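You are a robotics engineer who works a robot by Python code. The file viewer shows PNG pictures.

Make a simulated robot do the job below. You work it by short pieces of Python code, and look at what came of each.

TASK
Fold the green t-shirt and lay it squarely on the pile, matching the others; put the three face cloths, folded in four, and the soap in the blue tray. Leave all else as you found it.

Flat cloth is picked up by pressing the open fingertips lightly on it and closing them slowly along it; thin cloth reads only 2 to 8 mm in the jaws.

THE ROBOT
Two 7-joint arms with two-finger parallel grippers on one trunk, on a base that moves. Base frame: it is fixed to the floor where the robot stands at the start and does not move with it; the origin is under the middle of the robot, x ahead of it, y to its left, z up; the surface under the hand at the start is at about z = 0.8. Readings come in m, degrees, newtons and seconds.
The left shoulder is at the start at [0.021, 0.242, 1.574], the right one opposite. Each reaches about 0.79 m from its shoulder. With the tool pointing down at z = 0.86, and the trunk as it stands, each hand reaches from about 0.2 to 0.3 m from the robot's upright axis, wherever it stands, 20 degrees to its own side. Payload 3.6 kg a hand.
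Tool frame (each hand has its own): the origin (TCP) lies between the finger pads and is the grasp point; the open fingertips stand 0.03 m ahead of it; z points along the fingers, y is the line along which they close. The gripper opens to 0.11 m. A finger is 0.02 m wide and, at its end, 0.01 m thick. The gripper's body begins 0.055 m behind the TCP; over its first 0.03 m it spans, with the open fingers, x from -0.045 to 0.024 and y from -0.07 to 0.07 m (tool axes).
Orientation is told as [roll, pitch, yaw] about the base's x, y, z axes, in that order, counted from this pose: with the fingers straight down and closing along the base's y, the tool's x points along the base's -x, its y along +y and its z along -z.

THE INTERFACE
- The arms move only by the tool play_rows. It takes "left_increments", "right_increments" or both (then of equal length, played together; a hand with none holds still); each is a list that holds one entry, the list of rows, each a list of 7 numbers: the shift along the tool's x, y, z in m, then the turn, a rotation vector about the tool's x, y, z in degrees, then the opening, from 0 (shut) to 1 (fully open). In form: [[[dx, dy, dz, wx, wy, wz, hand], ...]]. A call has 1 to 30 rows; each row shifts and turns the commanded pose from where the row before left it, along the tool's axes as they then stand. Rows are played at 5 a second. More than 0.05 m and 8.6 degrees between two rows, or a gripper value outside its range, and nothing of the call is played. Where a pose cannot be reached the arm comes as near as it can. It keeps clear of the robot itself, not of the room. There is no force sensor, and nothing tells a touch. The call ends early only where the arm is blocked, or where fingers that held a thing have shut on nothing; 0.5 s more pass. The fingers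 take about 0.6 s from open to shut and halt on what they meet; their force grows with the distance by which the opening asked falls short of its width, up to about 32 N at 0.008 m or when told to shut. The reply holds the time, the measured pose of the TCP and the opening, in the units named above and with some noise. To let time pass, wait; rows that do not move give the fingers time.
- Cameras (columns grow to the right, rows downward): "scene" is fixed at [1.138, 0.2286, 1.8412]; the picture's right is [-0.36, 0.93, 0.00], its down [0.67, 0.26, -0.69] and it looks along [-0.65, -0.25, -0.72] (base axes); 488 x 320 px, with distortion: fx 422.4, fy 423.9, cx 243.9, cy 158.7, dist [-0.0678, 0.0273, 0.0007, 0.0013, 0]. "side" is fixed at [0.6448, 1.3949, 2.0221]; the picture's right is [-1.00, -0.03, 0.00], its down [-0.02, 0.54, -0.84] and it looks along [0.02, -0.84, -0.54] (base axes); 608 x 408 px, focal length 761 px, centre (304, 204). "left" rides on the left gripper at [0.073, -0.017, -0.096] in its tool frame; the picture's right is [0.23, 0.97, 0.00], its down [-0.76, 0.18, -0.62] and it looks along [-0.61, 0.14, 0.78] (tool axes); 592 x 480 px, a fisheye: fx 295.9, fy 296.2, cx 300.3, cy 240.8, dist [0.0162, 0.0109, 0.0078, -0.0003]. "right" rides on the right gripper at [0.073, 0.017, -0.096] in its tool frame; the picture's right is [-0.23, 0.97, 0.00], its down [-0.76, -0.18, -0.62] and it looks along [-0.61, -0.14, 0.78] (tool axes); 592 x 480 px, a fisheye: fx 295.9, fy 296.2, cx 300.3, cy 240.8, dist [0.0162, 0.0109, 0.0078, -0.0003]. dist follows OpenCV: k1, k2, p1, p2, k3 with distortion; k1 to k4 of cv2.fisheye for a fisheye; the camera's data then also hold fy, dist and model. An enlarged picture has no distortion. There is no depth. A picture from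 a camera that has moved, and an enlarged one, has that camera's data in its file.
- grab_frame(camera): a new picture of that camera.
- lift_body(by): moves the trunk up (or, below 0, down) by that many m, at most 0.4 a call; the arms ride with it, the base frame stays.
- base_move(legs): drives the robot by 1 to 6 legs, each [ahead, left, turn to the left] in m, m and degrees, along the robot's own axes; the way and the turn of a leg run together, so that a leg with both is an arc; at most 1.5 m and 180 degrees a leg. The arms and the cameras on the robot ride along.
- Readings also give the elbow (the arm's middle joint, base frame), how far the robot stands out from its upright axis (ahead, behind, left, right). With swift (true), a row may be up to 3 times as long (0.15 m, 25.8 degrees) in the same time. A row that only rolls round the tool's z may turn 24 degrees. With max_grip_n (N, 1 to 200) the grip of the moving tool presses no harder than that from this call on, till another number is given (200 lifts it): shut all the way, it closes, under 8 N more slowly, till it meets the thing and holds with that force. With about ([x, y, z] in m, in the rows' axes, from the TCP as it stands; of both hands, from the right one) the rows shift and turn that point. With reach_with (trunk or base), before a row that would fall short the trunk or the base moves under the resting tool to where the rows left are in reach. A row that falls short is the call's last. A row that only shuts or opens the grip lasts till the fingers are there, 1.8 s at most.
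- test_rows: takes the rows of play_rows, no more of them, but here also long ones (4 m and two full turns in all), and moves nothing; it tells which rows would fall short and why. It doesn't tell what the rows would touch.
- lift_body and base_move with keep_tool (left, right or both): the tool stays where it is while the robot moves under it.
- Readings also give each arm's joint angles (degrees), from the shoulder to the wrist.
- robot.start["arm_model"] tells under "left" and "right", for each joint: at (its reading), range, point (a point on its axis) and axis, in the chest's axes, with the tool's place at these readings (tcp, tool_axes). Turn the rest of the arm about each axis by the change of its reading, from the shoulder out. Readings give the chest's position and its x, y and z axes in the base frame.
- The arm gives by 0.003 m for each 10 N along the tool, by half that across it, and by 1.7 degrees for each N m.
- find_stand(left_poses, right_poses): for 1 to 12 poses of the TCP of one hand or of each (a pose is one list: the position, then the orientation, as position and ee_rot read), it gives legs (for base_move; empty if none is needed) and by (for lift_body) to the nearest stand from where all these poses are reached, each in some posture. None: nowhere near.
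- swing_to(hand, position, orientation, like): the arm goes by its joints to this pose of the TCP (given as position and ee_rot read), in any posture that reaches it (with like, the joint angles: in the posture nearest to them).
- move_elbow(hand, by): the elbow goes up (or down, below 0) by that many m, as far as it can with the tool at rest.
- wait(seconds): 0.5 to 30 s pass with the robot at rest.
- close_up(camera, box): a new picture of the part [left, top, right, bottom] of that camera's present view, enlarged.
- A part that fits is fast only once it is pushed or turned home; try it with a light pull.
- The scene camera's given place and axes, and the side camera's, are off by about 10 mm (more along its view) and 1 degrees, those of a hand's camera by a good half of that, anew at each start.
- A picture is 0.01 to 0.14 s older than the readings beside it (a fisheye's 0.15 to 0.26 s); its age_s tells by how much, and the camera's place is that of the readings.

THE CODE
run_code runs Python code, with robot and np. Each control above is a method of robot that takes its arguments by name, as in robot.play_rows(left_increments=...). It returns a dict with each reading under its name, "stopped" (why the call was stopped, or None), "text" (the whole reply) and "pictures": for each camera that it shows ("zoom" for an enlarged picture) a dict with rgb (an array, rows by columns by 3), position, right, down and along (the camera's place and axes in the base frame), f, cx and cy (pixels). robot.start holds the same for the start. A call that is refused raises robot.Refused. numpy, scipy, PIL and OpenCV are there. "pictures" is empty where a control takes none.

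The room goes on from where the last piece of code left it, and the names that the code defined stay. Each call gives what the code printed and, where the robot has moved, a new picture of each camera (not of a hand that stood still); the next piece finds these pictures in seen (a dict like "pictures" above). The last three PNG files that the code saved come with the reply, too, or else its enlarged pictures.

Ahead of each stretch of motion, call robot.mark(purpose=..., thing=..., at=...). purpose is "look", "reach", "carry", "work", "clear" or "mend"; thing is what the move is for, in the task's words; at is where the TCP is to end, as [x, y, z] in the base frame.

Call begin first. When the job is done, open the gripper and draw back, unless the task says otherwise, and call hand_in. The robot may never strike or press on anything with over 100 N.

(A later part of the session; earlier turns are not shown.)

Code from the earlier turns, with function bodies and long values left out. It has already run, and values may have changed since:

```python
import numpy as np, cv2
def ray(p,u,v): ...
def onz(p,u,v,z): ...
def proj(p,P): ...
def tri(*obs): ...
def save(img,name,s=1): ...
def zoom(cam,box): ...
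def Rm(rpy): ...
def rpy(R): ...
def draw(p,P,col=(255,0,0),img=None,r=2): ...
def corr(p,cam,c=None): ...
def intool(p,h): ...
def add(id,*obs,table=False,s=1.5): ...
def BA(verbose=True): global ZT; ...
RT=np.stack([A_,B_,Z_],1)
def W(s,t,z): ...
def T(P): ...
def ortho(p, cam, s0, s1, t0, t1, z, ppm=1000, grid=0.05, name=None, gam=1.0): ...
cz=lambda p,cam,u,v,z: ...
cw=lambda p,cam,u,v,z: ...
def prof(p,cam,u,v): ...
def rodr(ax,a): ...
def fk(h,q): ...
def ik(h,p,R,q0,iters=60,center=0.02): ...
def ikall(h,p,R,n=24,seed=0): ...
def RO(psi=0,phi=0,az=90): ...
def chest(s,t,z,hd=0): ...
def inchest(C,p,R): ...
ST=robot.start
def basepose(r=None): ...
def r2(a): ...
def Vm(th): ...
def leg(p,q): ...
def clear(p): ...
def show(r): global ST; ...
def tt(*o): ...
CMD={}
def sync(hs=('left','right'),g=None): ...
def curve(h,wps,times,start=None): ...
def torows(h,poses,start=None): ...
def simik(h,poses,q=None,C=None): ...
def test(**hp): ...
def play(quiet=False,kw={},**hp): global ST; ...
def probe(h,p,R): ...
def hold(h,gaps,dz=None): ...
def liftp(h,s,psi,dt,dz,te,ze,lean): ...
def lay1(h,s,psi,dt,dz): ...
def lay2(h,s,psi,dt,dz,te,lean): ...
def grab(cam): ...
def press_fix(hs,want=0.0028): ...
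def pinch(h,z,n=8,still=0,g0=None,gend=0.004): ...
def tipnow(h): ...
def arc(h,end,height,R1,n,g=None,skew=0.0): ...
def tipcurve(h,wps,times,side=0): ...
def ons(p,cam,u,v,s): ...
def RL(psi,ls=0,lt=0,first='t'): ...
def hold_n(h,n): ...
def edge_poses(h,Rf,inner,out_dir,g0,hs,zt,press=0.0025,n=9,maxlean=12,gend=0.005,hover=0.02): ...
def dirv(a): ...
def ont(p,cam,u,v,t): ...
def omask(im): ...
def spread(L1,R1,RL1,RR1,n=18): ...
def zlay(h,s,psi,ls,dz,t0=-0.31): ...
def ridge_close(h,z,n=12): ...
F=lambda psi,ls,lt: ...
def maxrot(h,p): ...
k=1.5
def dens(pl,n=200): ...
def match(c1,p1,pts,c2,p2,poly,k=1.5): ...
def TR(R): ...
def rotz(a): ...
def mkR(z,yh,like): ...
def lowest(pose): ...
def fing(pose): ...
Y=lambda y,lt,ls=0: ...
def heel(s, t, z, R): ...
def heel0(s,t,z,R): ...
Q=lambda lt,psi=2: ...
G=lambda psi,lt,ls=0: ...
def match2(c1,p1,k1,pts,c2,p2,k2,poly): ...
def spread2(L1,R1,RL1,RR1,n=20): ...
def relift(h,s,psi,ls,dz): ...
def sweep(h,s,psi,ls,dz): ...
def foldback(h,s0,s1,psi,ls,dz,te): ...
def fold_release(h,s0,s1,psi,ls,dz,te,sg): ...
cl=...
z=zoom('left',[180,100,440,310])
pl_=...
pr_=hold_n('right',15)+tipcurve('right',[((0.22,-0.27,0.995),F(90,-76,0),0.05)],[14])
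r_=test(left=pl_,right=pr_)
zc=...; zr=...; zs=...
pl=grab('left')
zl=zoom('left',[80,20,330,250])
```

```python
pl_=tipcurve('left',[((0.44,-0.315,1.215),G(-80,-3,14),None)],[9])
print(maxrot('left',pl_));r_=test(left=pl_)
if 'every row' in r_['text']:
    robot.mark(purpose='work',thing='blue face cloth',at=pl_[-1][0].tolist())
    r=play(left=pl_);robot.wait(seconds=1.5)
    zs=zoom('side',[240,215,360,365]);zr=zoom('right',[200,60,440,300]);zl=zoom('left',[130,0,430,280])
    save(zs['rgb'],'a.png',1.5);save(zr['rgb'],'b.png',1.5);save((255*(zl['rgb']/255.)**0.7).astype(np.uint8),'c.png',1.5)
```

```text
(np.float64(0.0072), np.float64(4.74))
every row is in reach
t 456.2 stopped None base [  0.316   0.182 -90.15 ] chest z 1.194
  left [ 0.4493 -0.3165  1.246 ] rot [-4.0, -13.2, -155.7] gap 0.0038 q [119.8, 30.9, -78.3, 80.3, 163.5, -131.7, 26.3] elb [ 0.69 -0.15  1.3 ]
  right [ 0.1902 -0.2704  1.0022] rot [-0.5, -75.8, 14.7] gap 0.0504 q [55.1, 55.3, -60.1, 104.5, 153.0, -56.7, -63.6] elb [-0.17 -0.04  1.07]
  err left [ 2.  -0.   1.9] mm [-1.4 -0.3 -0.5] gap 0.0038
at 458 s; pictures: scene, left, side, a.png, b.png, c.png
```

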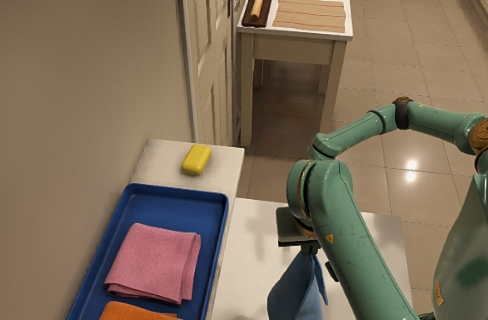

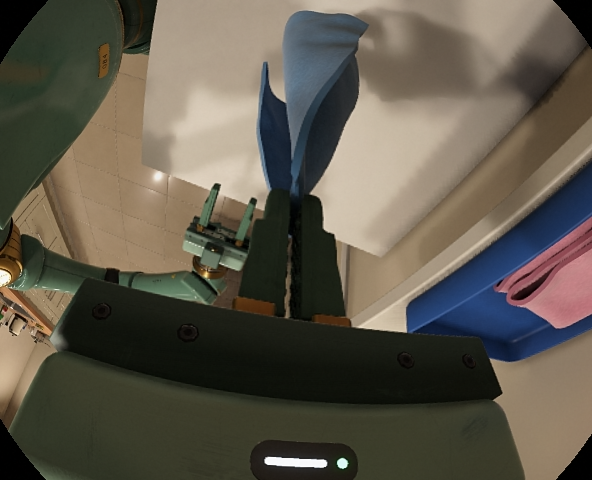

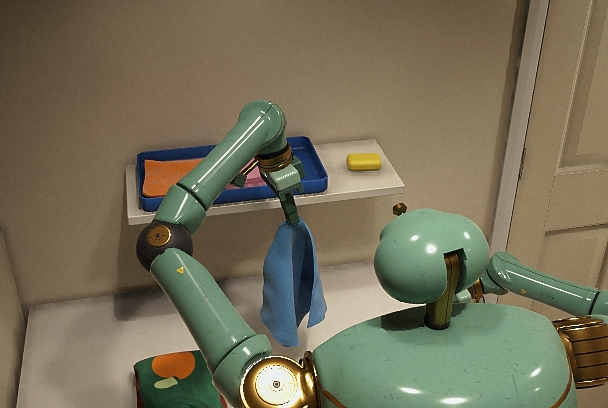

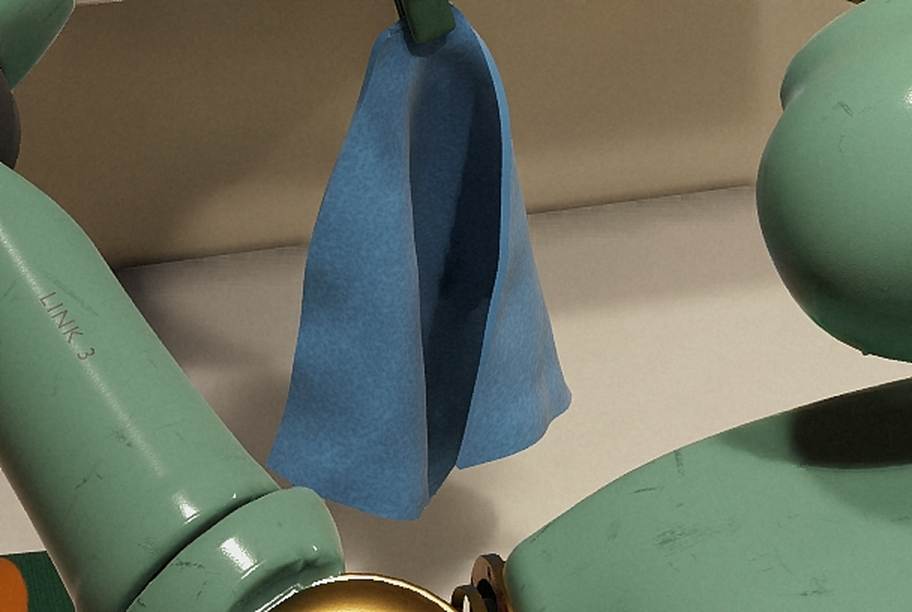

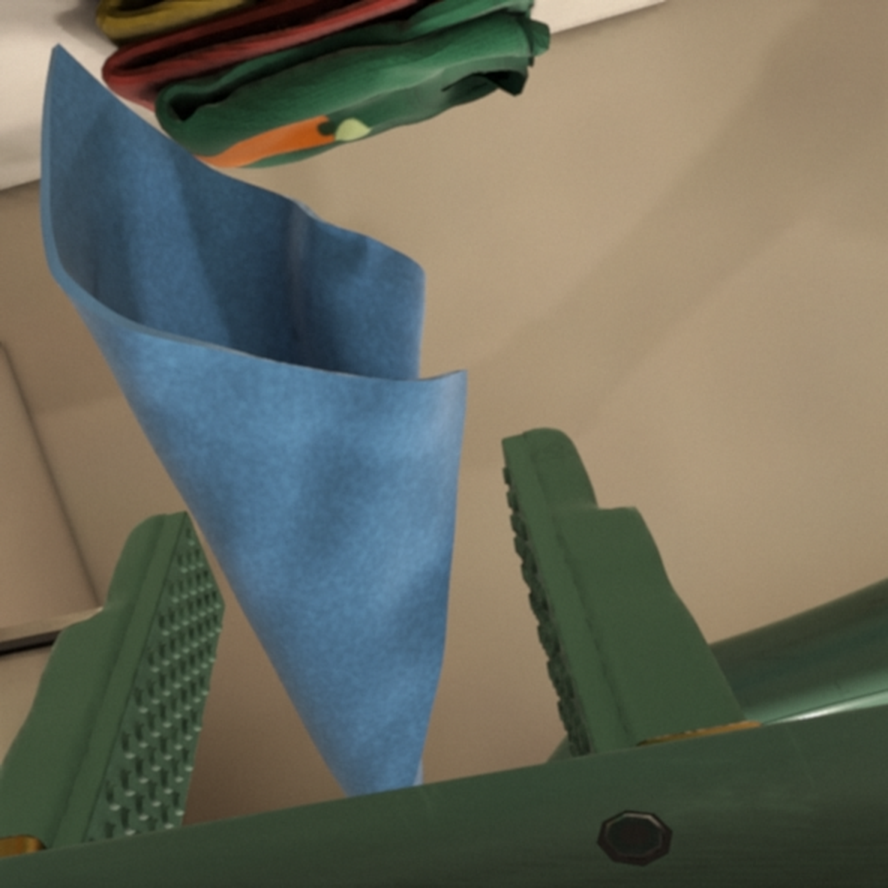

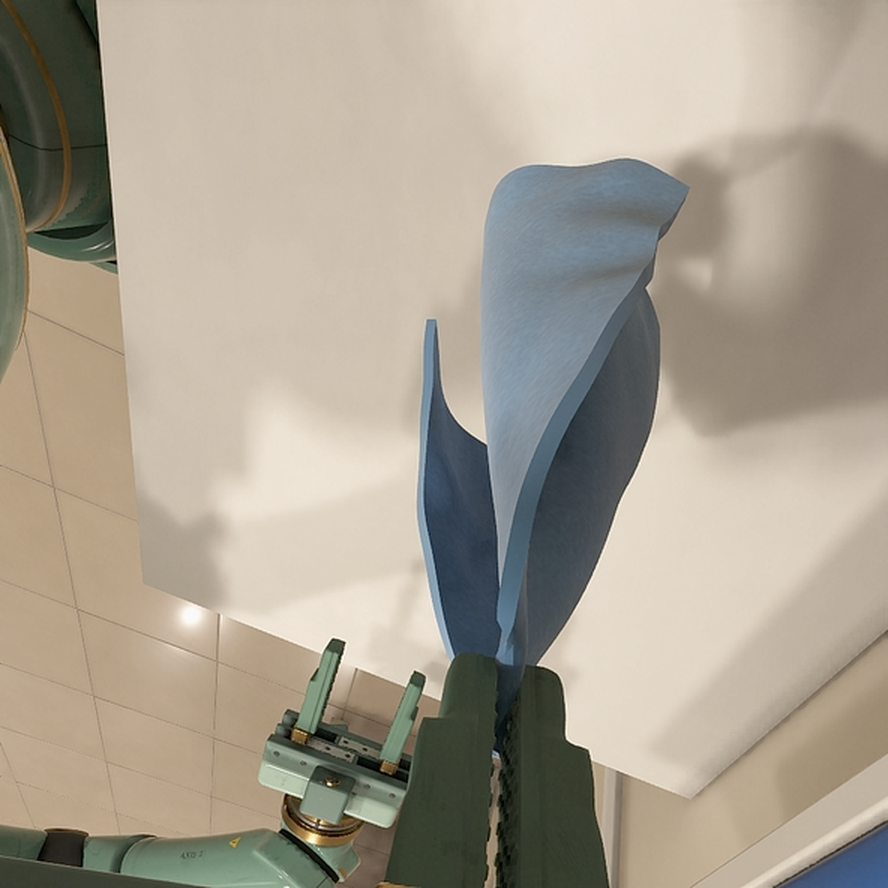

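```python
print(tt(('side',zs,457/k,468/k),('right',zr,466/k,371/k)))
print('lower');match2('side',zs,k,[(480,464),(505,457),(535,443),(555,418)],'right',zr,k,[(466,371),(420,379),(350,374),(250,355),(130,322),(80,295)])
print('upper');match2('side',zs,k,[(468,415),(480,360),(492,300)],'right',zr,k,[(466,371),(460,450),(452,560),(440,680),(415,785)])
print('B',tt(('side',zs,269/k,470/k),('left',zl,688/k,187/k)))
z1=zoom('side',[270,195,320,245]);save((255*(z1['rgb']/255.)**0.7).astype(np.uint8),'a.png',1.3)
z2=zoom('left',[255,160,335,260]);save((255*(z2['rgb']/255.)**0.6).astype(np.uint8),'b.png',1.3)
```

```text
(array([ 0.4455, -0.2392,  1.002 ]), [0.0001, 0.0001])
lower
(480, 464) [  0.     462.6889 371.5758] [ 0.4335 -0.241   1.0005]
(505, 457) [  0.0002 452.7555 373.3034] [ 0.4199 -0.2452  0.9987]
(535, 443) [  0.0002 422.9555 378.486 ] [ 0.4021 -0.2558  0.9957]
(555, 418) [  0.     332.7449 370.7215] [ 0.3848 -0.2841  0.9847]
upper
(468, 415) [  0.0002 460.413  444.562 ] [ 0.4382 -0.2468  1.028 ]
(480, 360) [  0.0006 455.0444 518.1402] [ 0.4305 -0.2545  1.0547]
(492, 300) [  0.0004 448.1363 598.6368] [ 0.4226 -0.2632  1.0844]
B (array([ 0.5209, -0.3386,  0.9293]), [0.0044, 0.0044])
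at 462 s; pictures: a.png, b.png
```

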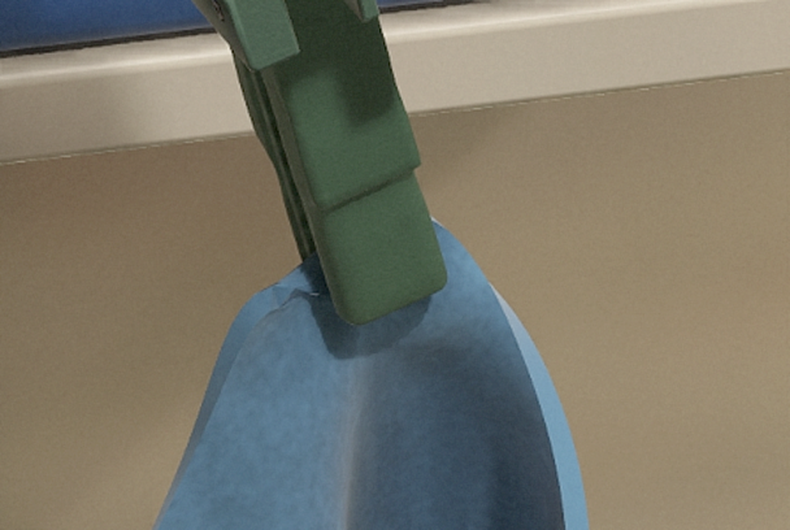

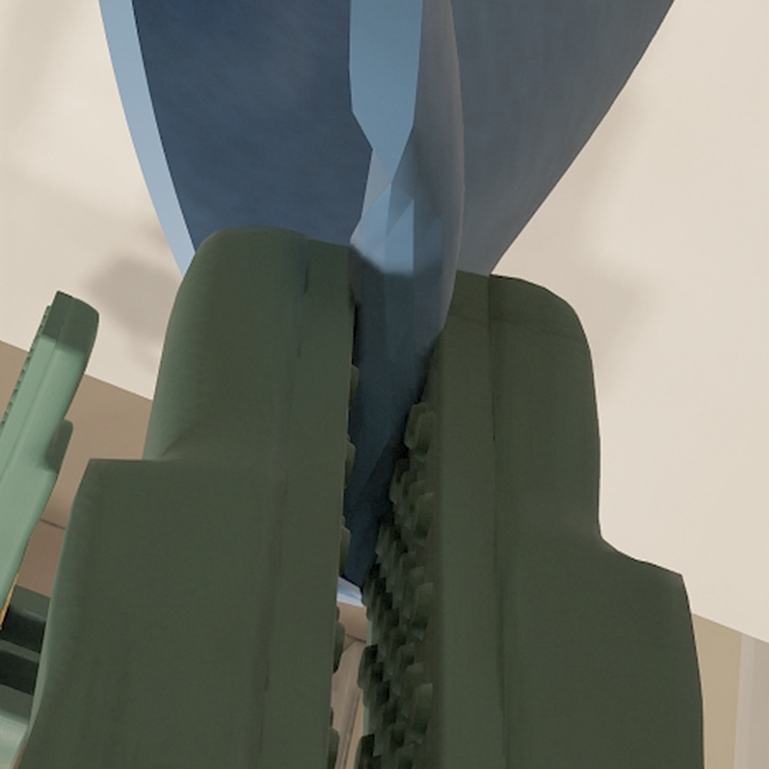

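```python
Rn=rotz(85)@G(-80,-16,6)
pl_=tipcurve('left',[((0.43,-0.30,1.215),Rn,None)],[14])
print(maxrot('left',pl_));r_=test(left=pl_);simik('left',pl_)
if 'every row' in r_['text']:
    robot.mark(purpose='work',thing='blue face cloth',at=pl_[-1][0].tolist())
    r=play(left=pl_);robot.wait(seconds=1.5)
    zs=zoom('side',[250,215,370,365]);zr=zoom('right',[200,60,440,300]);zl=zoom('left',[130,0,430,280])
    save(zs['rgb'],'a.png',1.5);save(zr['rgb'],'b.png',1.5);save((255*(zl['rgb']/255.)**0.7).astype(np.uint8),'c.png',1.5)
```

```text
(np.float64(0.0021), np.float64(6.06))
every row is in reach
    left 2 [ 0.447 -0.314  1.244] [ 123.   32.  -84.   81.  163. -124.   39.] err 0.000 0.0 elb [ 0.7  -0.14  1.31] wr [ 0.5  -0.32  1.43]
    left 5 [ 0.445 -0.309  1.244] [ 125.   34.  -86.   84.  161. -119.   55.] err 0.000 0.0 elb [ 0.7  -0.14  1.32] wr [ 0.5  -0.31  1.43]
    left 8 [ 0.442 -0.304  1.244] [ 126.   35.  -87.   88.  159. -115.   73.] err 0.000 0.0 elb [ 0.71 -0.13  1.32] wr [ 0.5  -0.3   1.43]
    left 11 [ 0.439 -0.299  1.244] [ 127.   36.  -87.   90.  157. -113.   91.] err 0.000 0.0 elb [ 0.71 -0.13  1.32] wr [ 0.49 -0.29  1.43]
    left 13 [ 0.438 -0.298  1.244] [ 128.   36.  -88.   92.  156. -111.  103.] err 0.000 0.0 elb [ 0.71 -0.13  1.33] wr [ 0.49 -0.28  1.43]
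t 467.3 stopped None base [  0.316   0.182 -90.15 ] chest z 1.1941
  left [ 0.441  -0.298   1.2449] rot [-16.8, -4.1, -69.9] gap 0.0036 q [135.1, 36.3, -98.2, 92.5, 156.7, -103.5, 95.8] elb [ 0.72 -0.11  1.35]
  right [ 0.1903 -0.271   1.0017] rot [-0.2, -75.8, 14.5] gap 0.0504 q [55.1, 55.2, -60.1, 104.5, 153.0, -56.7, -63.7] elb [-0.17 -0.04  1.07]
  err left [ 2.6 -0.4  1.2] mm [-1.2 -0.1 -0.3] gap 0.0036
at 469 s; pictures: scene, left, side, a.png, b.png, c.png
```

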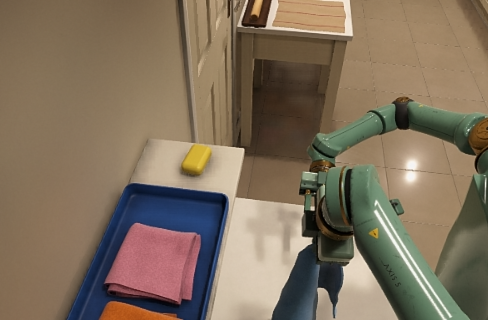

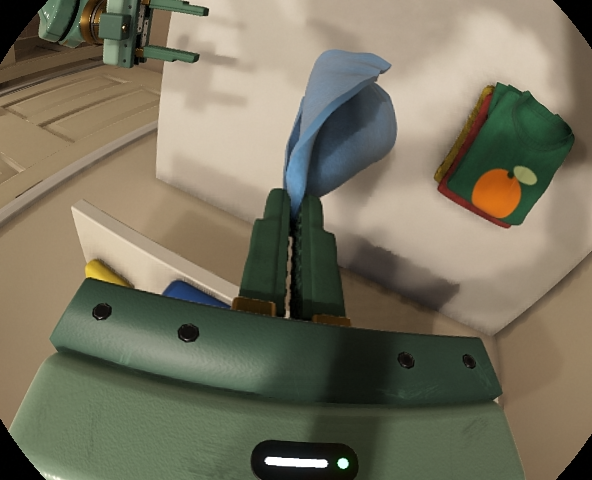

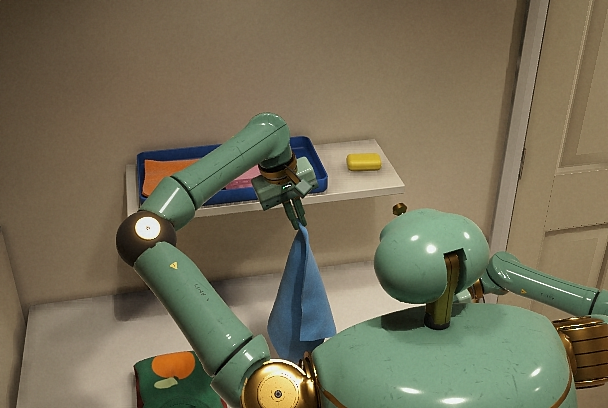

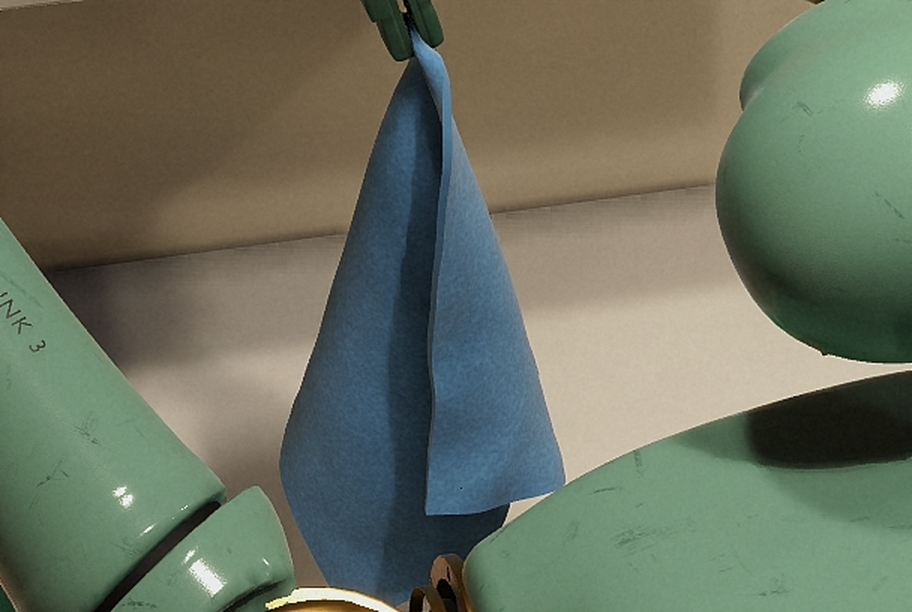

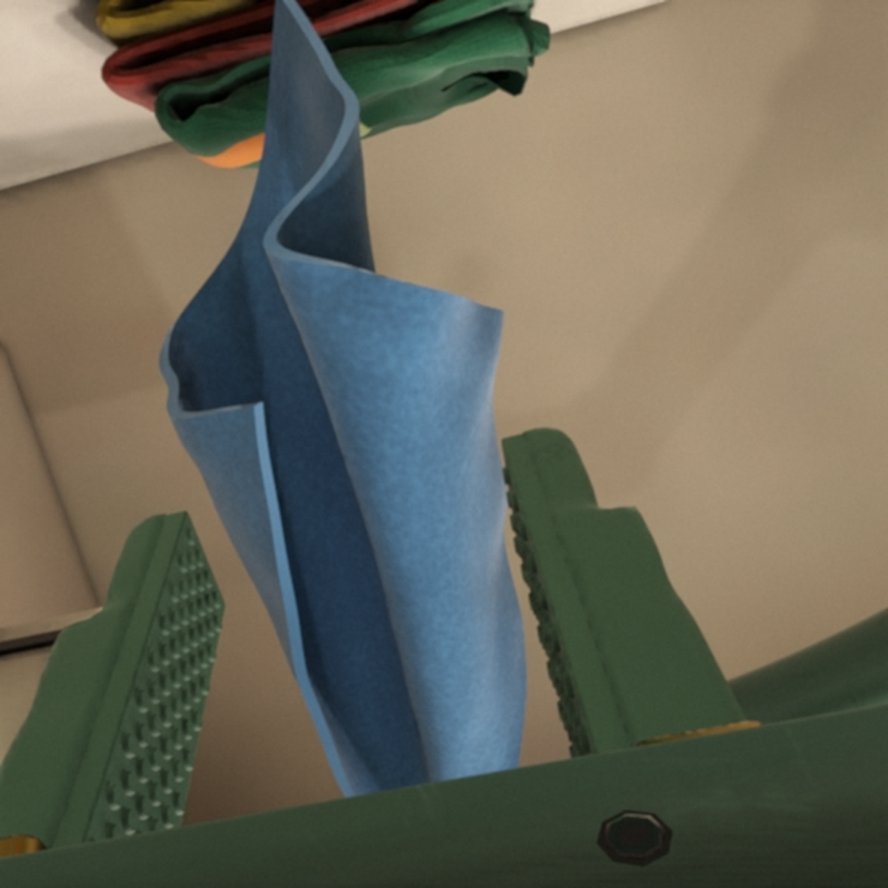

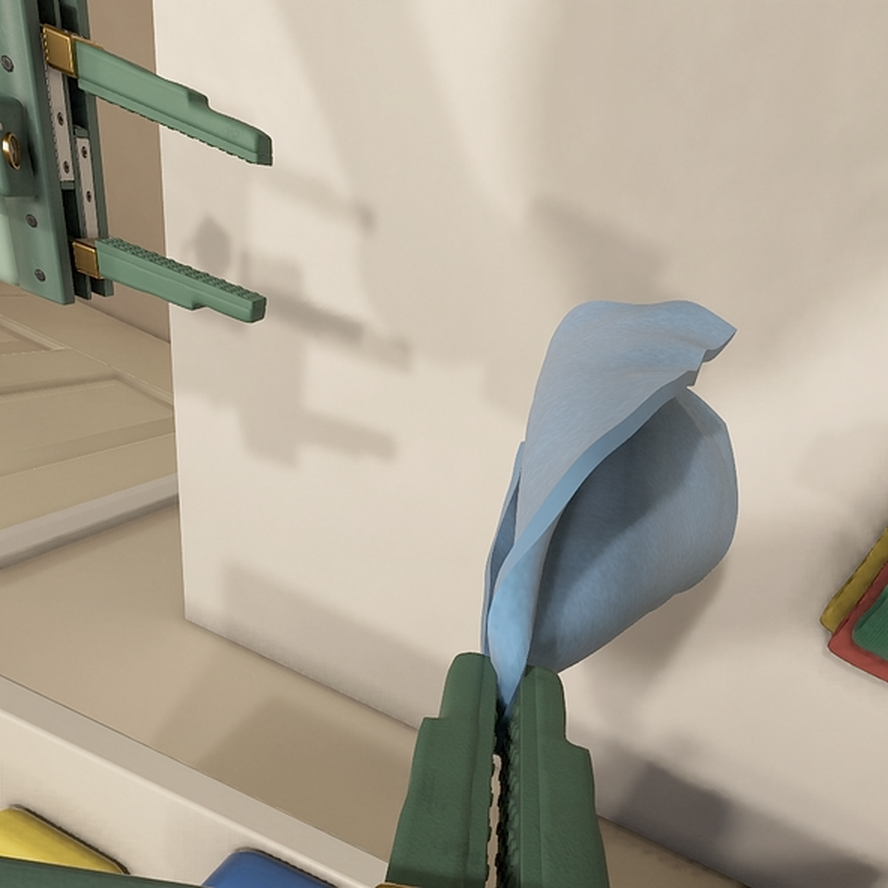

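```python
print(tt(('right',zr,262/k,403/k),('left',zl,523/k,442/k)))
print('upper');match2('left',zl,k,[(512,480),(497,530),(486,580)],'right',zr,k,[(262,403),(270,500),(285,590),(305,680),(350,795)])
zc=zoom('scene',[265,230,365,320]);save((255*(zc['rgb']/255.)**0.6).astype(np.uint8),'a.png',2)
zr2=zoom('right',[235,130,325,230]);save((255*(zr2['rgb']/255.)**0.8).astype(np.uint8),'b.png',1.5)
print('lobe',tt(('right',zr,268/k,245/k),('side',zs,508/k,505/k)),tt(('right',zr,400/k,280/k),('side',zs,565/k,480/k)),'B',tt(('right',zr,502/k,312/k),('side',zs,426/k,515/k)))
```

```text
(array([ 0.3696, -0.3087,  0.9883]), [0.0018, 0.0018])
upper
(512, 480) [  0.     275.78   534.6799] [ 0.3794 -0.3163  1.0326]
(497, 530) [  0.0002 297.8898 648.0039] [ 0.3903 -0.3222  1.0801]
(486, 580) [  0.0002 326.4798 734.8927] [ 0.4019 -0.3232  1.125 ]
lobe (array([ 0.3874, -0.2881,  0.9365]), [0.0102, 0.0102]) (array([ 0.3646, -0.2567,  0.9629]), [0.0002, 0.0002]) B (array([ 0.4441, -0.2227,  0.9846]), [0.0007, 0.0007])
at 470 s; pictures: a.png, b.png
```

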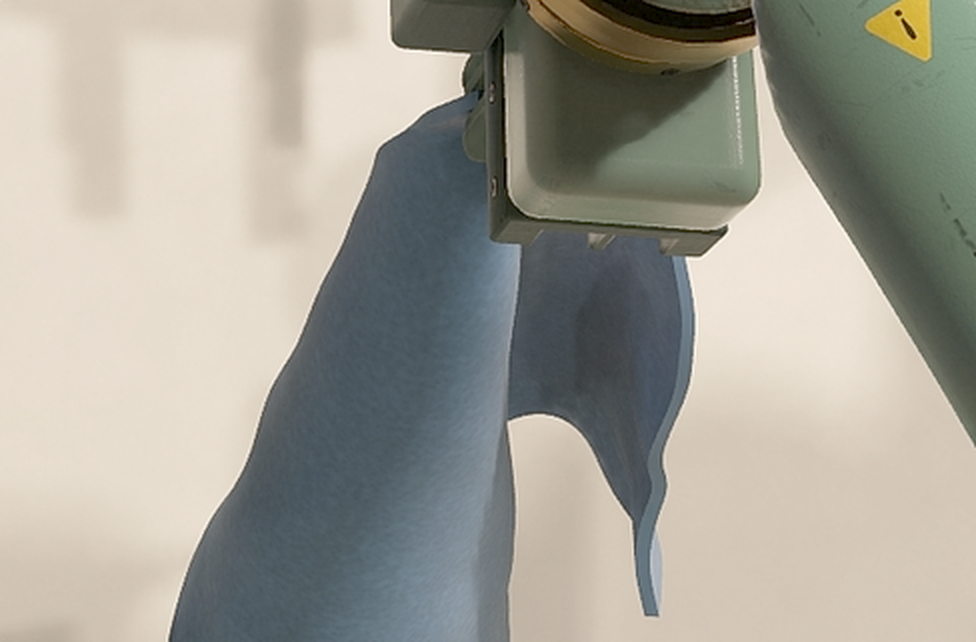

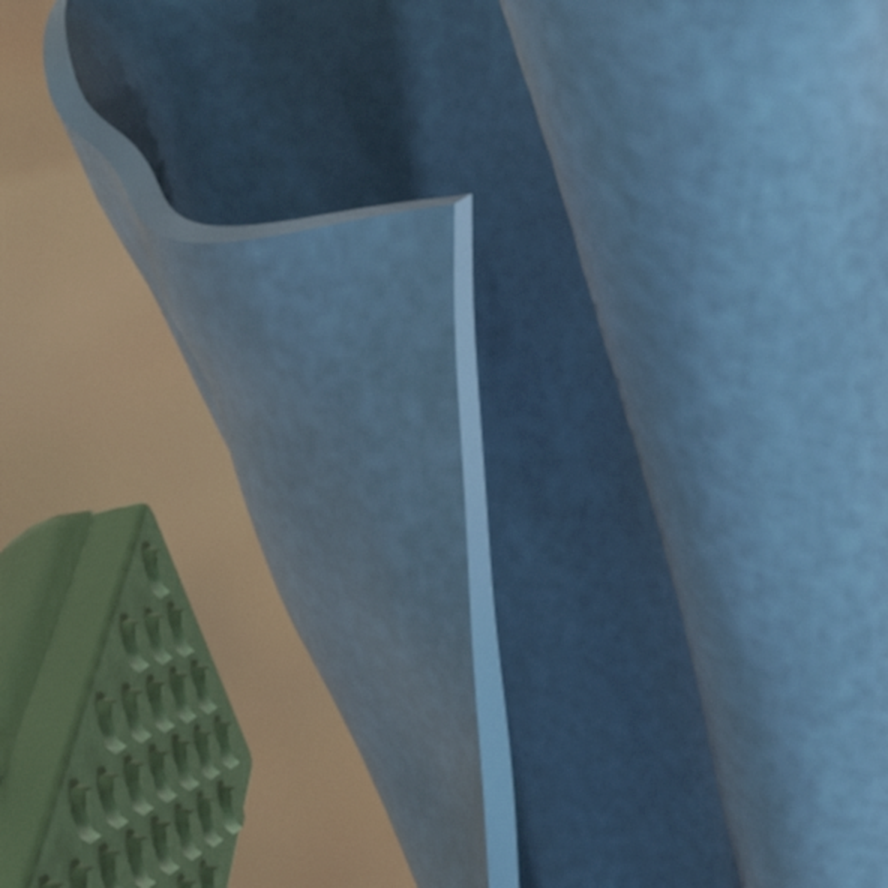

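```python
pl_=tipcurve('left',[((0.41,-0.28,1.215),rotz(47)@CMD['left'][1],None)],[10]);pl_+=[pl_[-1]]*2
Rg=mkR((0.96,-0.12,-0.22),(0.15,0.98,0.05),CMD['right'][1])
pr_=tipcurve('right',[((0.33,-0.325,1.012),Rg,0.04)],[12])
print(maxrot('left',pl_),maxrot('right',pr_));r_=test(left=pl_,right=pr_)
if 'every row' in r_['text']:
    robot.mark(purpose='reach',thing='blue face cloth',at=pr_[-1][0].tolist())
    r=play(left=pl_,right=pr_);robot.wait(seconds=1.0)
    zs=zoom('side',[270,235,380,355]);zr=zoom('right',[210,90,410,290]);zc=zoom('scene',[255,215,365,320])
    save(zs['rgb'],'a.png',1.5);save(zr['rgb'],'b.png',1.5);save((255*(zc['rgb']/255.)**0.6).astype(np.uint8),'c.png',1.5)
```

```text
(np.float64(0.0049), np.float64(4.7)) (np.float64(0.0152), np.float64(0.71))
every row is in reach
t 473.2 stopped None base [  0.316   0.182 -90.15 ] chest z 1.1942
  left [ 0.4168 -0.2723  1.2448] rot [-17.6, -3.9, -22.8] gap 0.0036 q [150.2, 30.8, -111.3, 103.3, 149.0, -90.3, 144.8] elb [ 0.69 -0.07  1.41]
  right [ 0.3007 -0.3216  1.0171] rot [13.6, -76.7, -6.9] gap 0.0415 q [64.0, 38.5, -67.6, 99.3, 133.2, -38.3, -48.6] elb [-0.1  -0.11  1.05]
  err left [ 2.8 -0.2  1.1] mm [-1.2 -0.3 -0.3] gap 0.0036
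  err right [-0.3 -0.2 -1.6] mm [0.  0.1 0. ] gap 0.0415
at 475 s; pictures: scene, right, left, side, a.png, b.png, c.png
```

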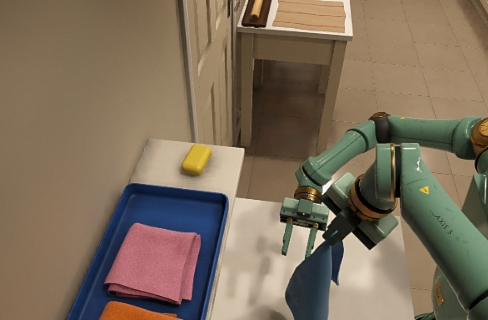

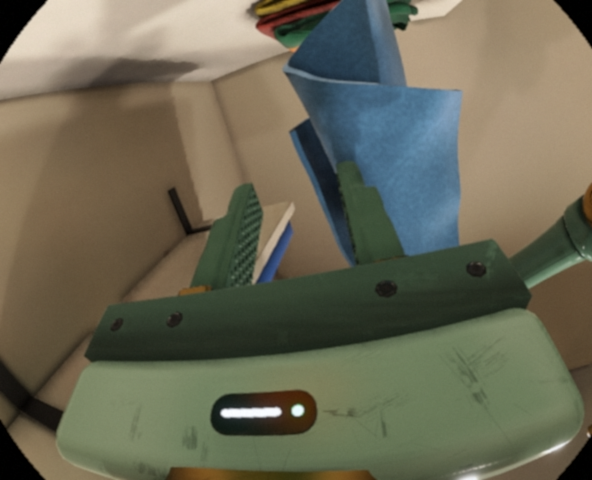

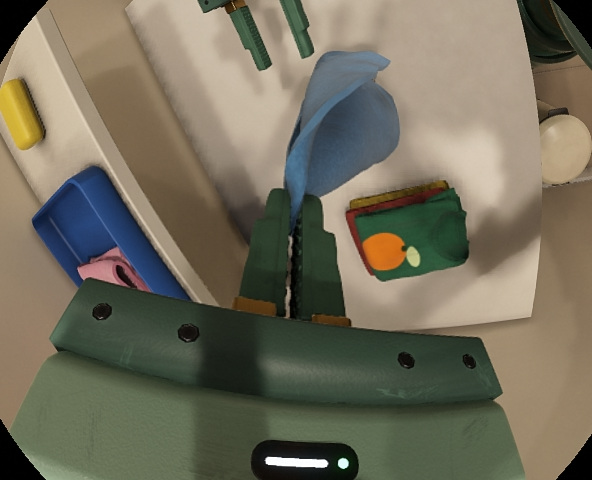

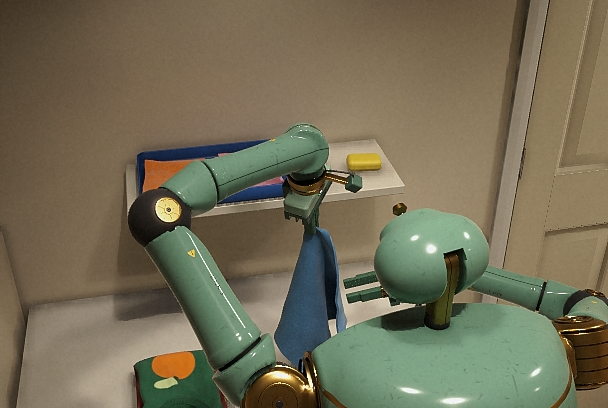

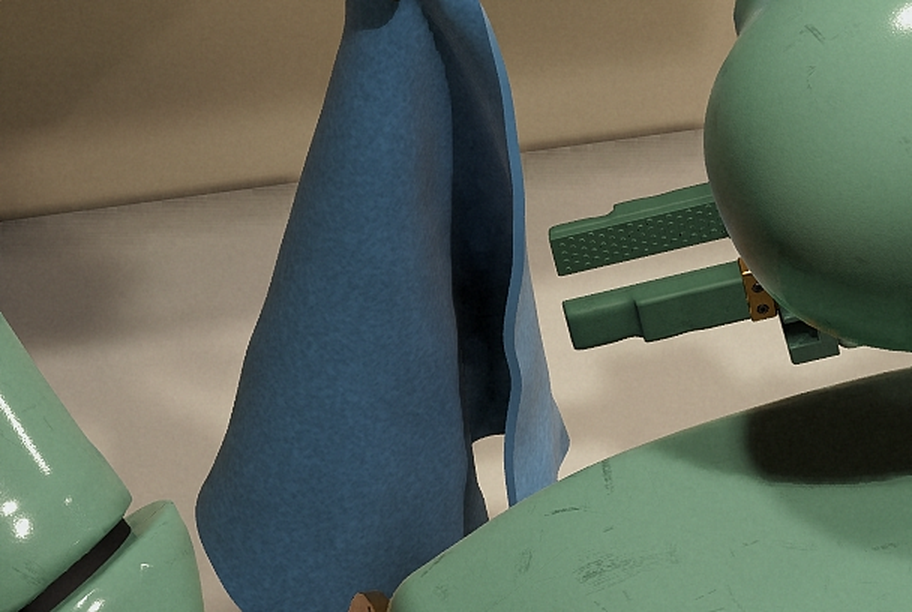

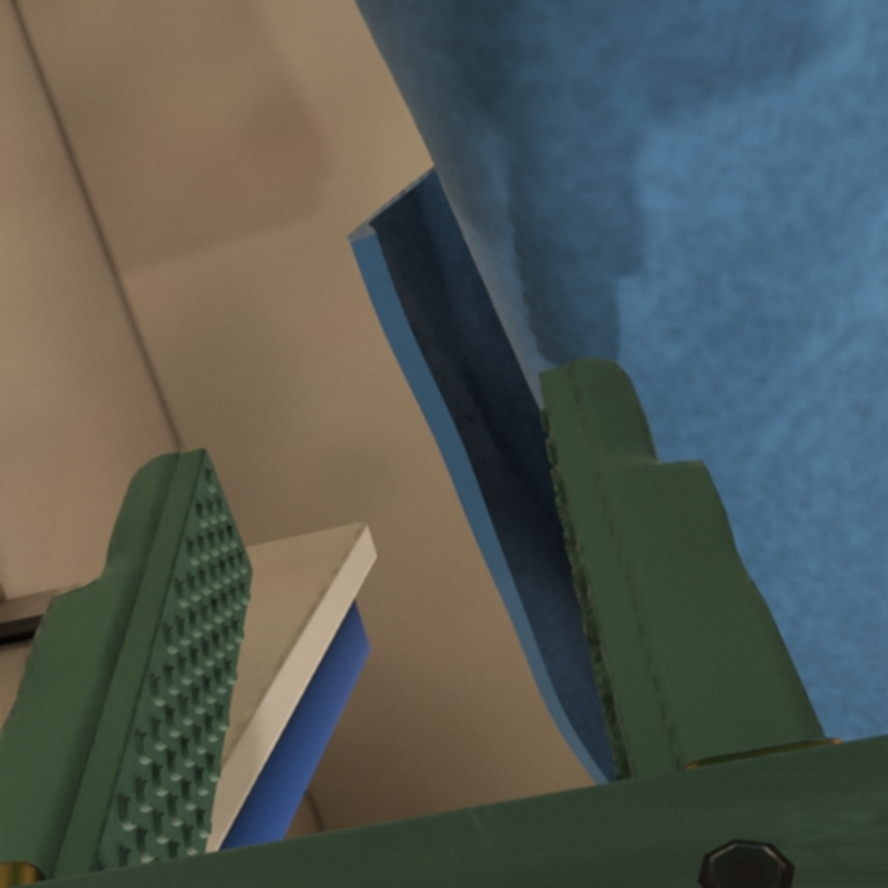

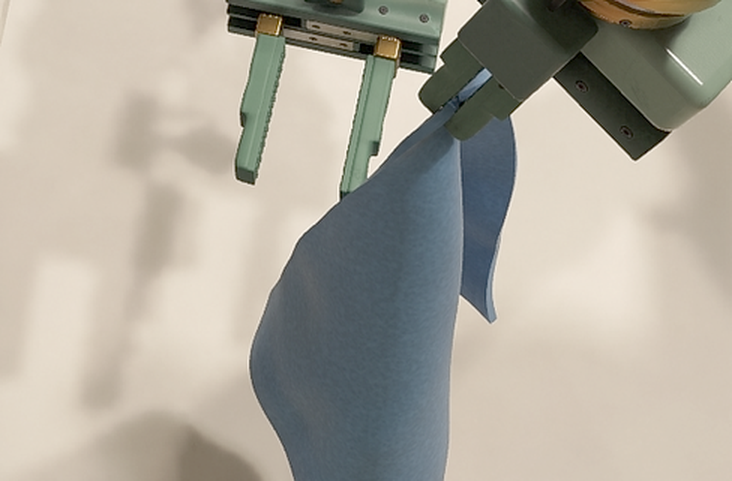

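```python
zl=zoom('left',[130,0,430,280]);save((255*(zl['rgb']/255.)**0.7).astype(np.uint8),'c.png',1.5)
print(tt(('right',zr,372/k,232/k),('left',zl,523/k,442/k)))
match2('left',zl,k,[(518,460),(512,480),(497,530)],'right',zr,k,[(362,237),(400,340),(450,450),(495,570),(545,700)])
for u,v in [(362,237),(400,340),(450,450)]: print('A',ons(zr,'right',u/k,v/k,0.38))
for u,v in [(433,168),(480,275),(540,400)]: print('lobe',ons(zr,'right',u/k,v/k,0.35),ons(zr,'right',u/k,v/k,0.38))
print(tipnow('right'),T(np.array(zr['position'])))
```

```text
(array([ 0.3749, -0.3327,  0.9871]), [0.0051, 0.0051])
(518, 460) [  0.     483.6528 539.7408] [ 0.3781 -0.3244  1.0396]
(512, 480) [  0.     508.9408 606.2462] [ 0.3838 -0.3243  1.0555]
(497, 530) [  0.0024 545.     700.    ] [ 0.3976 -0.326   1.0843]
A [ 0.38   -0.3307  0.9861]
A [ 0.38   -0.3294  1.0031]
A [ 0.38   -0.3263  1.023 ]
lobe [ 0.35   -0.3121  0.9781] [ 0.38   -0.317   0.9795]
lobe [ 0.35   -0.3096  0.9925] [ 0.38   -0.314   0.9966]
lobe [ 0.35   -0.3057  1.0109] [ 0.38   -0.3094  1.0184]
[ 0.33  -0.325  1.012] [ 0.1942 -0.2871  0.9687]
at 477 s; pictures: c.png
```

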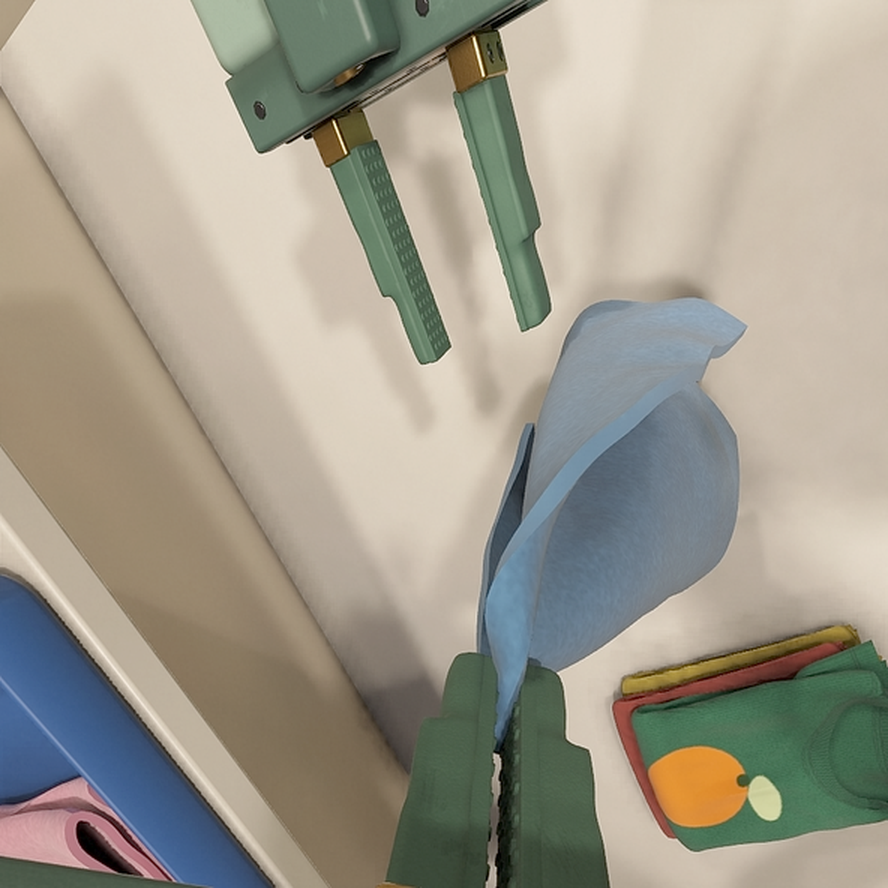

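```python
Rr=RT.T@Rm(ST['right_ee_rot']);pt=T(np.array(ST['right_position']))+0.03*Rr[:,2];sg=np.sign(Rr[1,1])
offs=[]
for (u,v),side in [((434,352),-1),((535,316),1)]:
    P=pt+Rr[:,1]*sg*side*(ST['right_finger_gap']/2+0.005)
    q=cz(zl,'left',u/k,v/k,P[2]);print(P,q,P-q);offs.append(P-q)
off=np.mean(offs,0);zl2=dict(zl);zl2['position']=(np.array(zl['position'])+RT@off).tolist()
print(tt(('right',zr,362/k,236/k),('left',zl2,530/k,425/k)))
match2('left',zl2,k,[(525,445),(519,465),(505,505)],'right',zr,k,[(362,237),(400,340),(450,450),(495,570),(545,700)])
```

```text
[ 0.3262 -0.3507  1.009 ] [ 0.321  -0.3563  1.009 ] [0.0052 0.0056 0.    ]
[ 0.3332 -0.2997  1.0118] [ 0.3291 -0.3035  1.0118] [0.0041 0.0038 0.    ]
(array([ 0.3724, -0.3281,  0.985 ]), [0.0008, 0.0008])
(525, 445) [  0.     382.2815 291.9734] [ 0.3799 -0.33    0.995 ]
(519, 465) [  0.     430.7748 407.7046] [ 0.3862 -0.3289  1.0166]
(505, 505) [  0.     498.4236 578.9013] [ 0.397  -0.3275  1.055 ]
at 477 s; pictures: none, as the robot has not moved
```

```python
zd=np.array([0.955,0.125,-0.26]);Rg=mkR(zd,(-0.12,0.99,0.0),CMD['right'][1])
g1=np.array([0.400,-0.3338,0.990])
pr_=tipcurve('right',[(tuple(g1-0.052*zd),Rg,0.024),(tuple(g1),None,None)],[4,10])
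print(maxrot('right',pr_));r_=test(right=pr_)
if 'every row' in r_['text']:
    robot.mark(purpose='reach',thing='blue face cloth',at=pr_[-1][0].tolist())
    r=play(right=pr_)
    zr=zoom('right',[210,110,390,290]);zl=zoom('left',[220,60,380,220])
    save((255*(zr['rgb']/255.)**0.7).astype(np.uint8),'b.png',1.3);save((255*(zl['rgb']/255.)**0.7).astype(np.uint8),'c.png',1.3)
```

```text
(np.float64(0.0116), np.float64(3.94))
every row is in reach
t 480.2 stopped None base [  0.316   0.182 -90.15 ] chest z 1.1939
  left [ 0.4167 -0.2727  1.2443] rot [-17.6, -3.9, -22.8] gap 0.0036 q [150.1, 30.8, -111.3, 103.3, 149.0, -90.3, 144.8] elb [ 0.69 -0.07  1.41]
  right [ 0.3716 -0.3374  0.9964] rot [1.0, -74.9, 20.7] gap 0.0235 q [65.3, 19.4, -63.6, 76.2, 140.6, -62.3, -54.8] elb [-0.01 -0.15  1.04]
  err right [ 0.3  0.2 -1.4] mm [0.1 0.  0.1] gap 0.0235
at 481 s; pictures: scene, right, side, b.png, c.png
```

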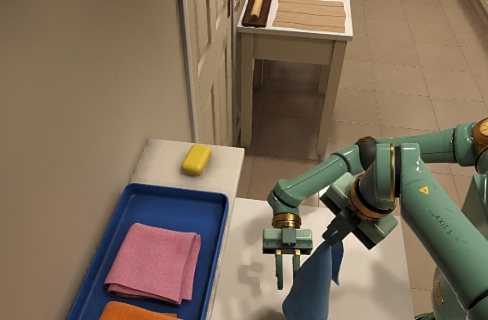

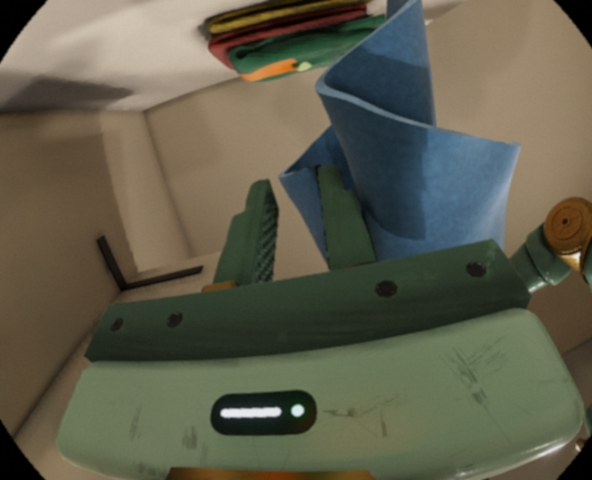

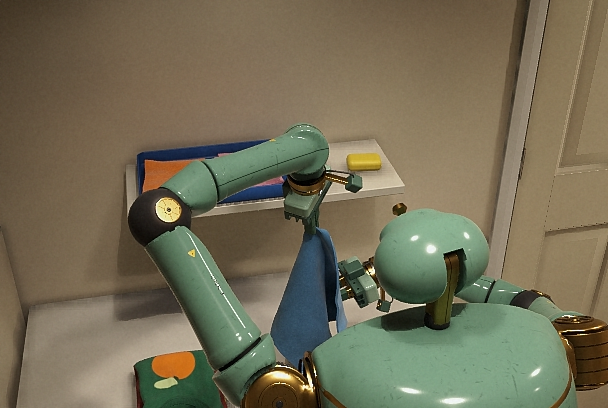

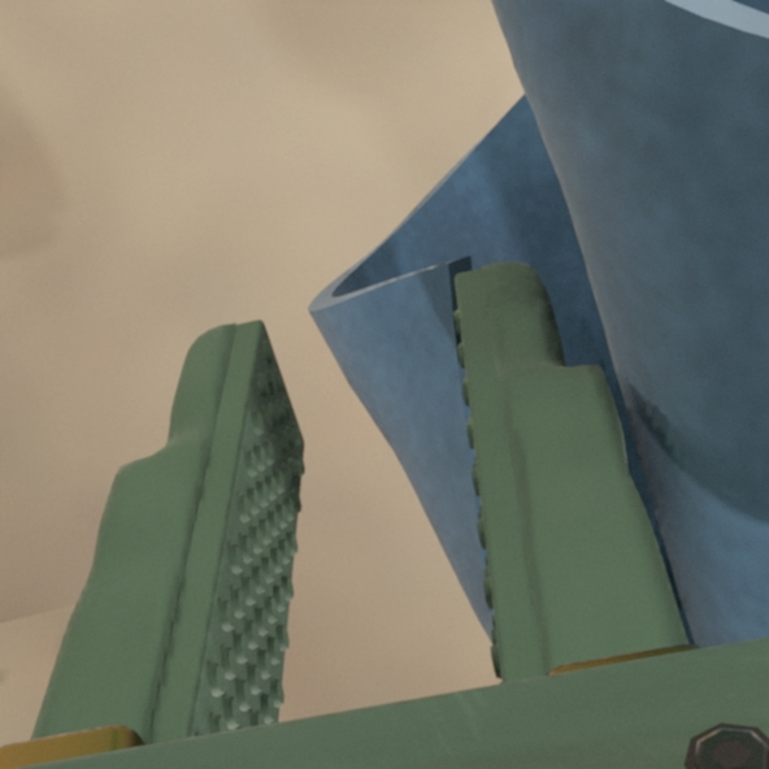

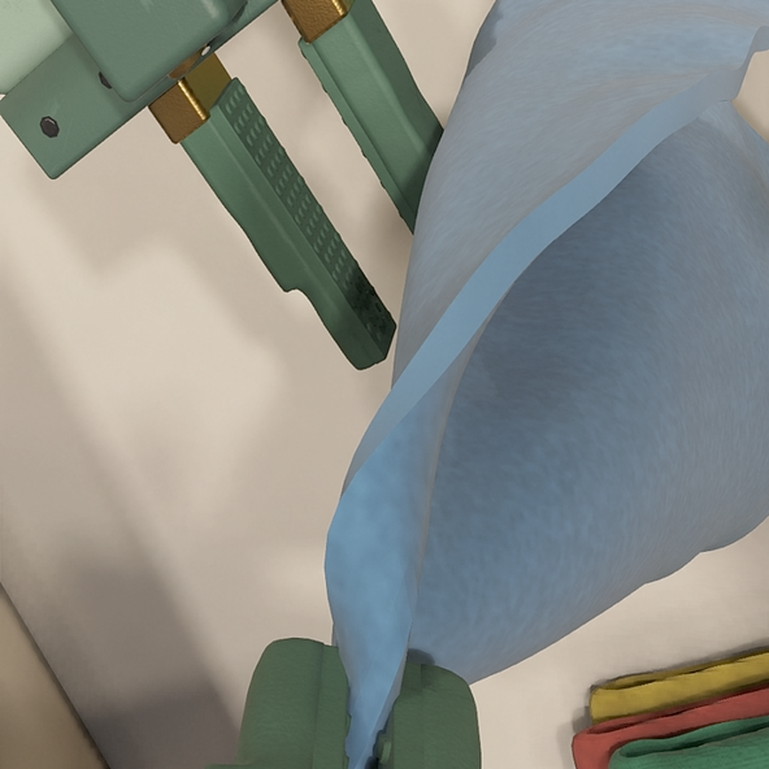

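```python
pr_=tipcurve('right',[(tuple(g1-0.036*zd+np.array([0,0.002,0])),None,0.028)],[5])
robot.mark(purpose='mend',thing='blue face cloth',at=pr_[-1][0].tolist())
r=play(right=pr_);robot.wait(seconds=0.6)
zr=zoom('right',[210,110,390,290]);zl=zoom('left',[220,60,380,220])
save((255*(zr['rgb']/255.)**0.7).astype(np.uint8),'b.png',1.5);save((255*(zl['rgb']/255.)**0.7).astype(np.uint8),'c.png',1.5)
```

```text
t 482.1 stopped None base [  0.316   0.182 -90.15 ] chest z 1.1939
  left [ 0.4167 -0.2727  1.2443] rot [-17.6, -3.9, -22.8] gap 0.0036 q [150.1, 30.8, -111.3, 103.3, 149.0, -90.3, 144.8] elb [ 0.69 -0.07  1.41]
  right [ 0.3369 -0.3402  1.0065] rot [1.2, -74.9, 20.5] gap 0.0264 q [65.2, 23.9, -61.7, 78.7, 143.2, -65.7, -53.7] elb [-0.03 -0.14  1.04]
  err right [-0.  -0.1 -0.7] mm [0.2 0.  0.1] gap 0.0264
at 483 s; pictures: scene, right, side, b.png, c.png
```

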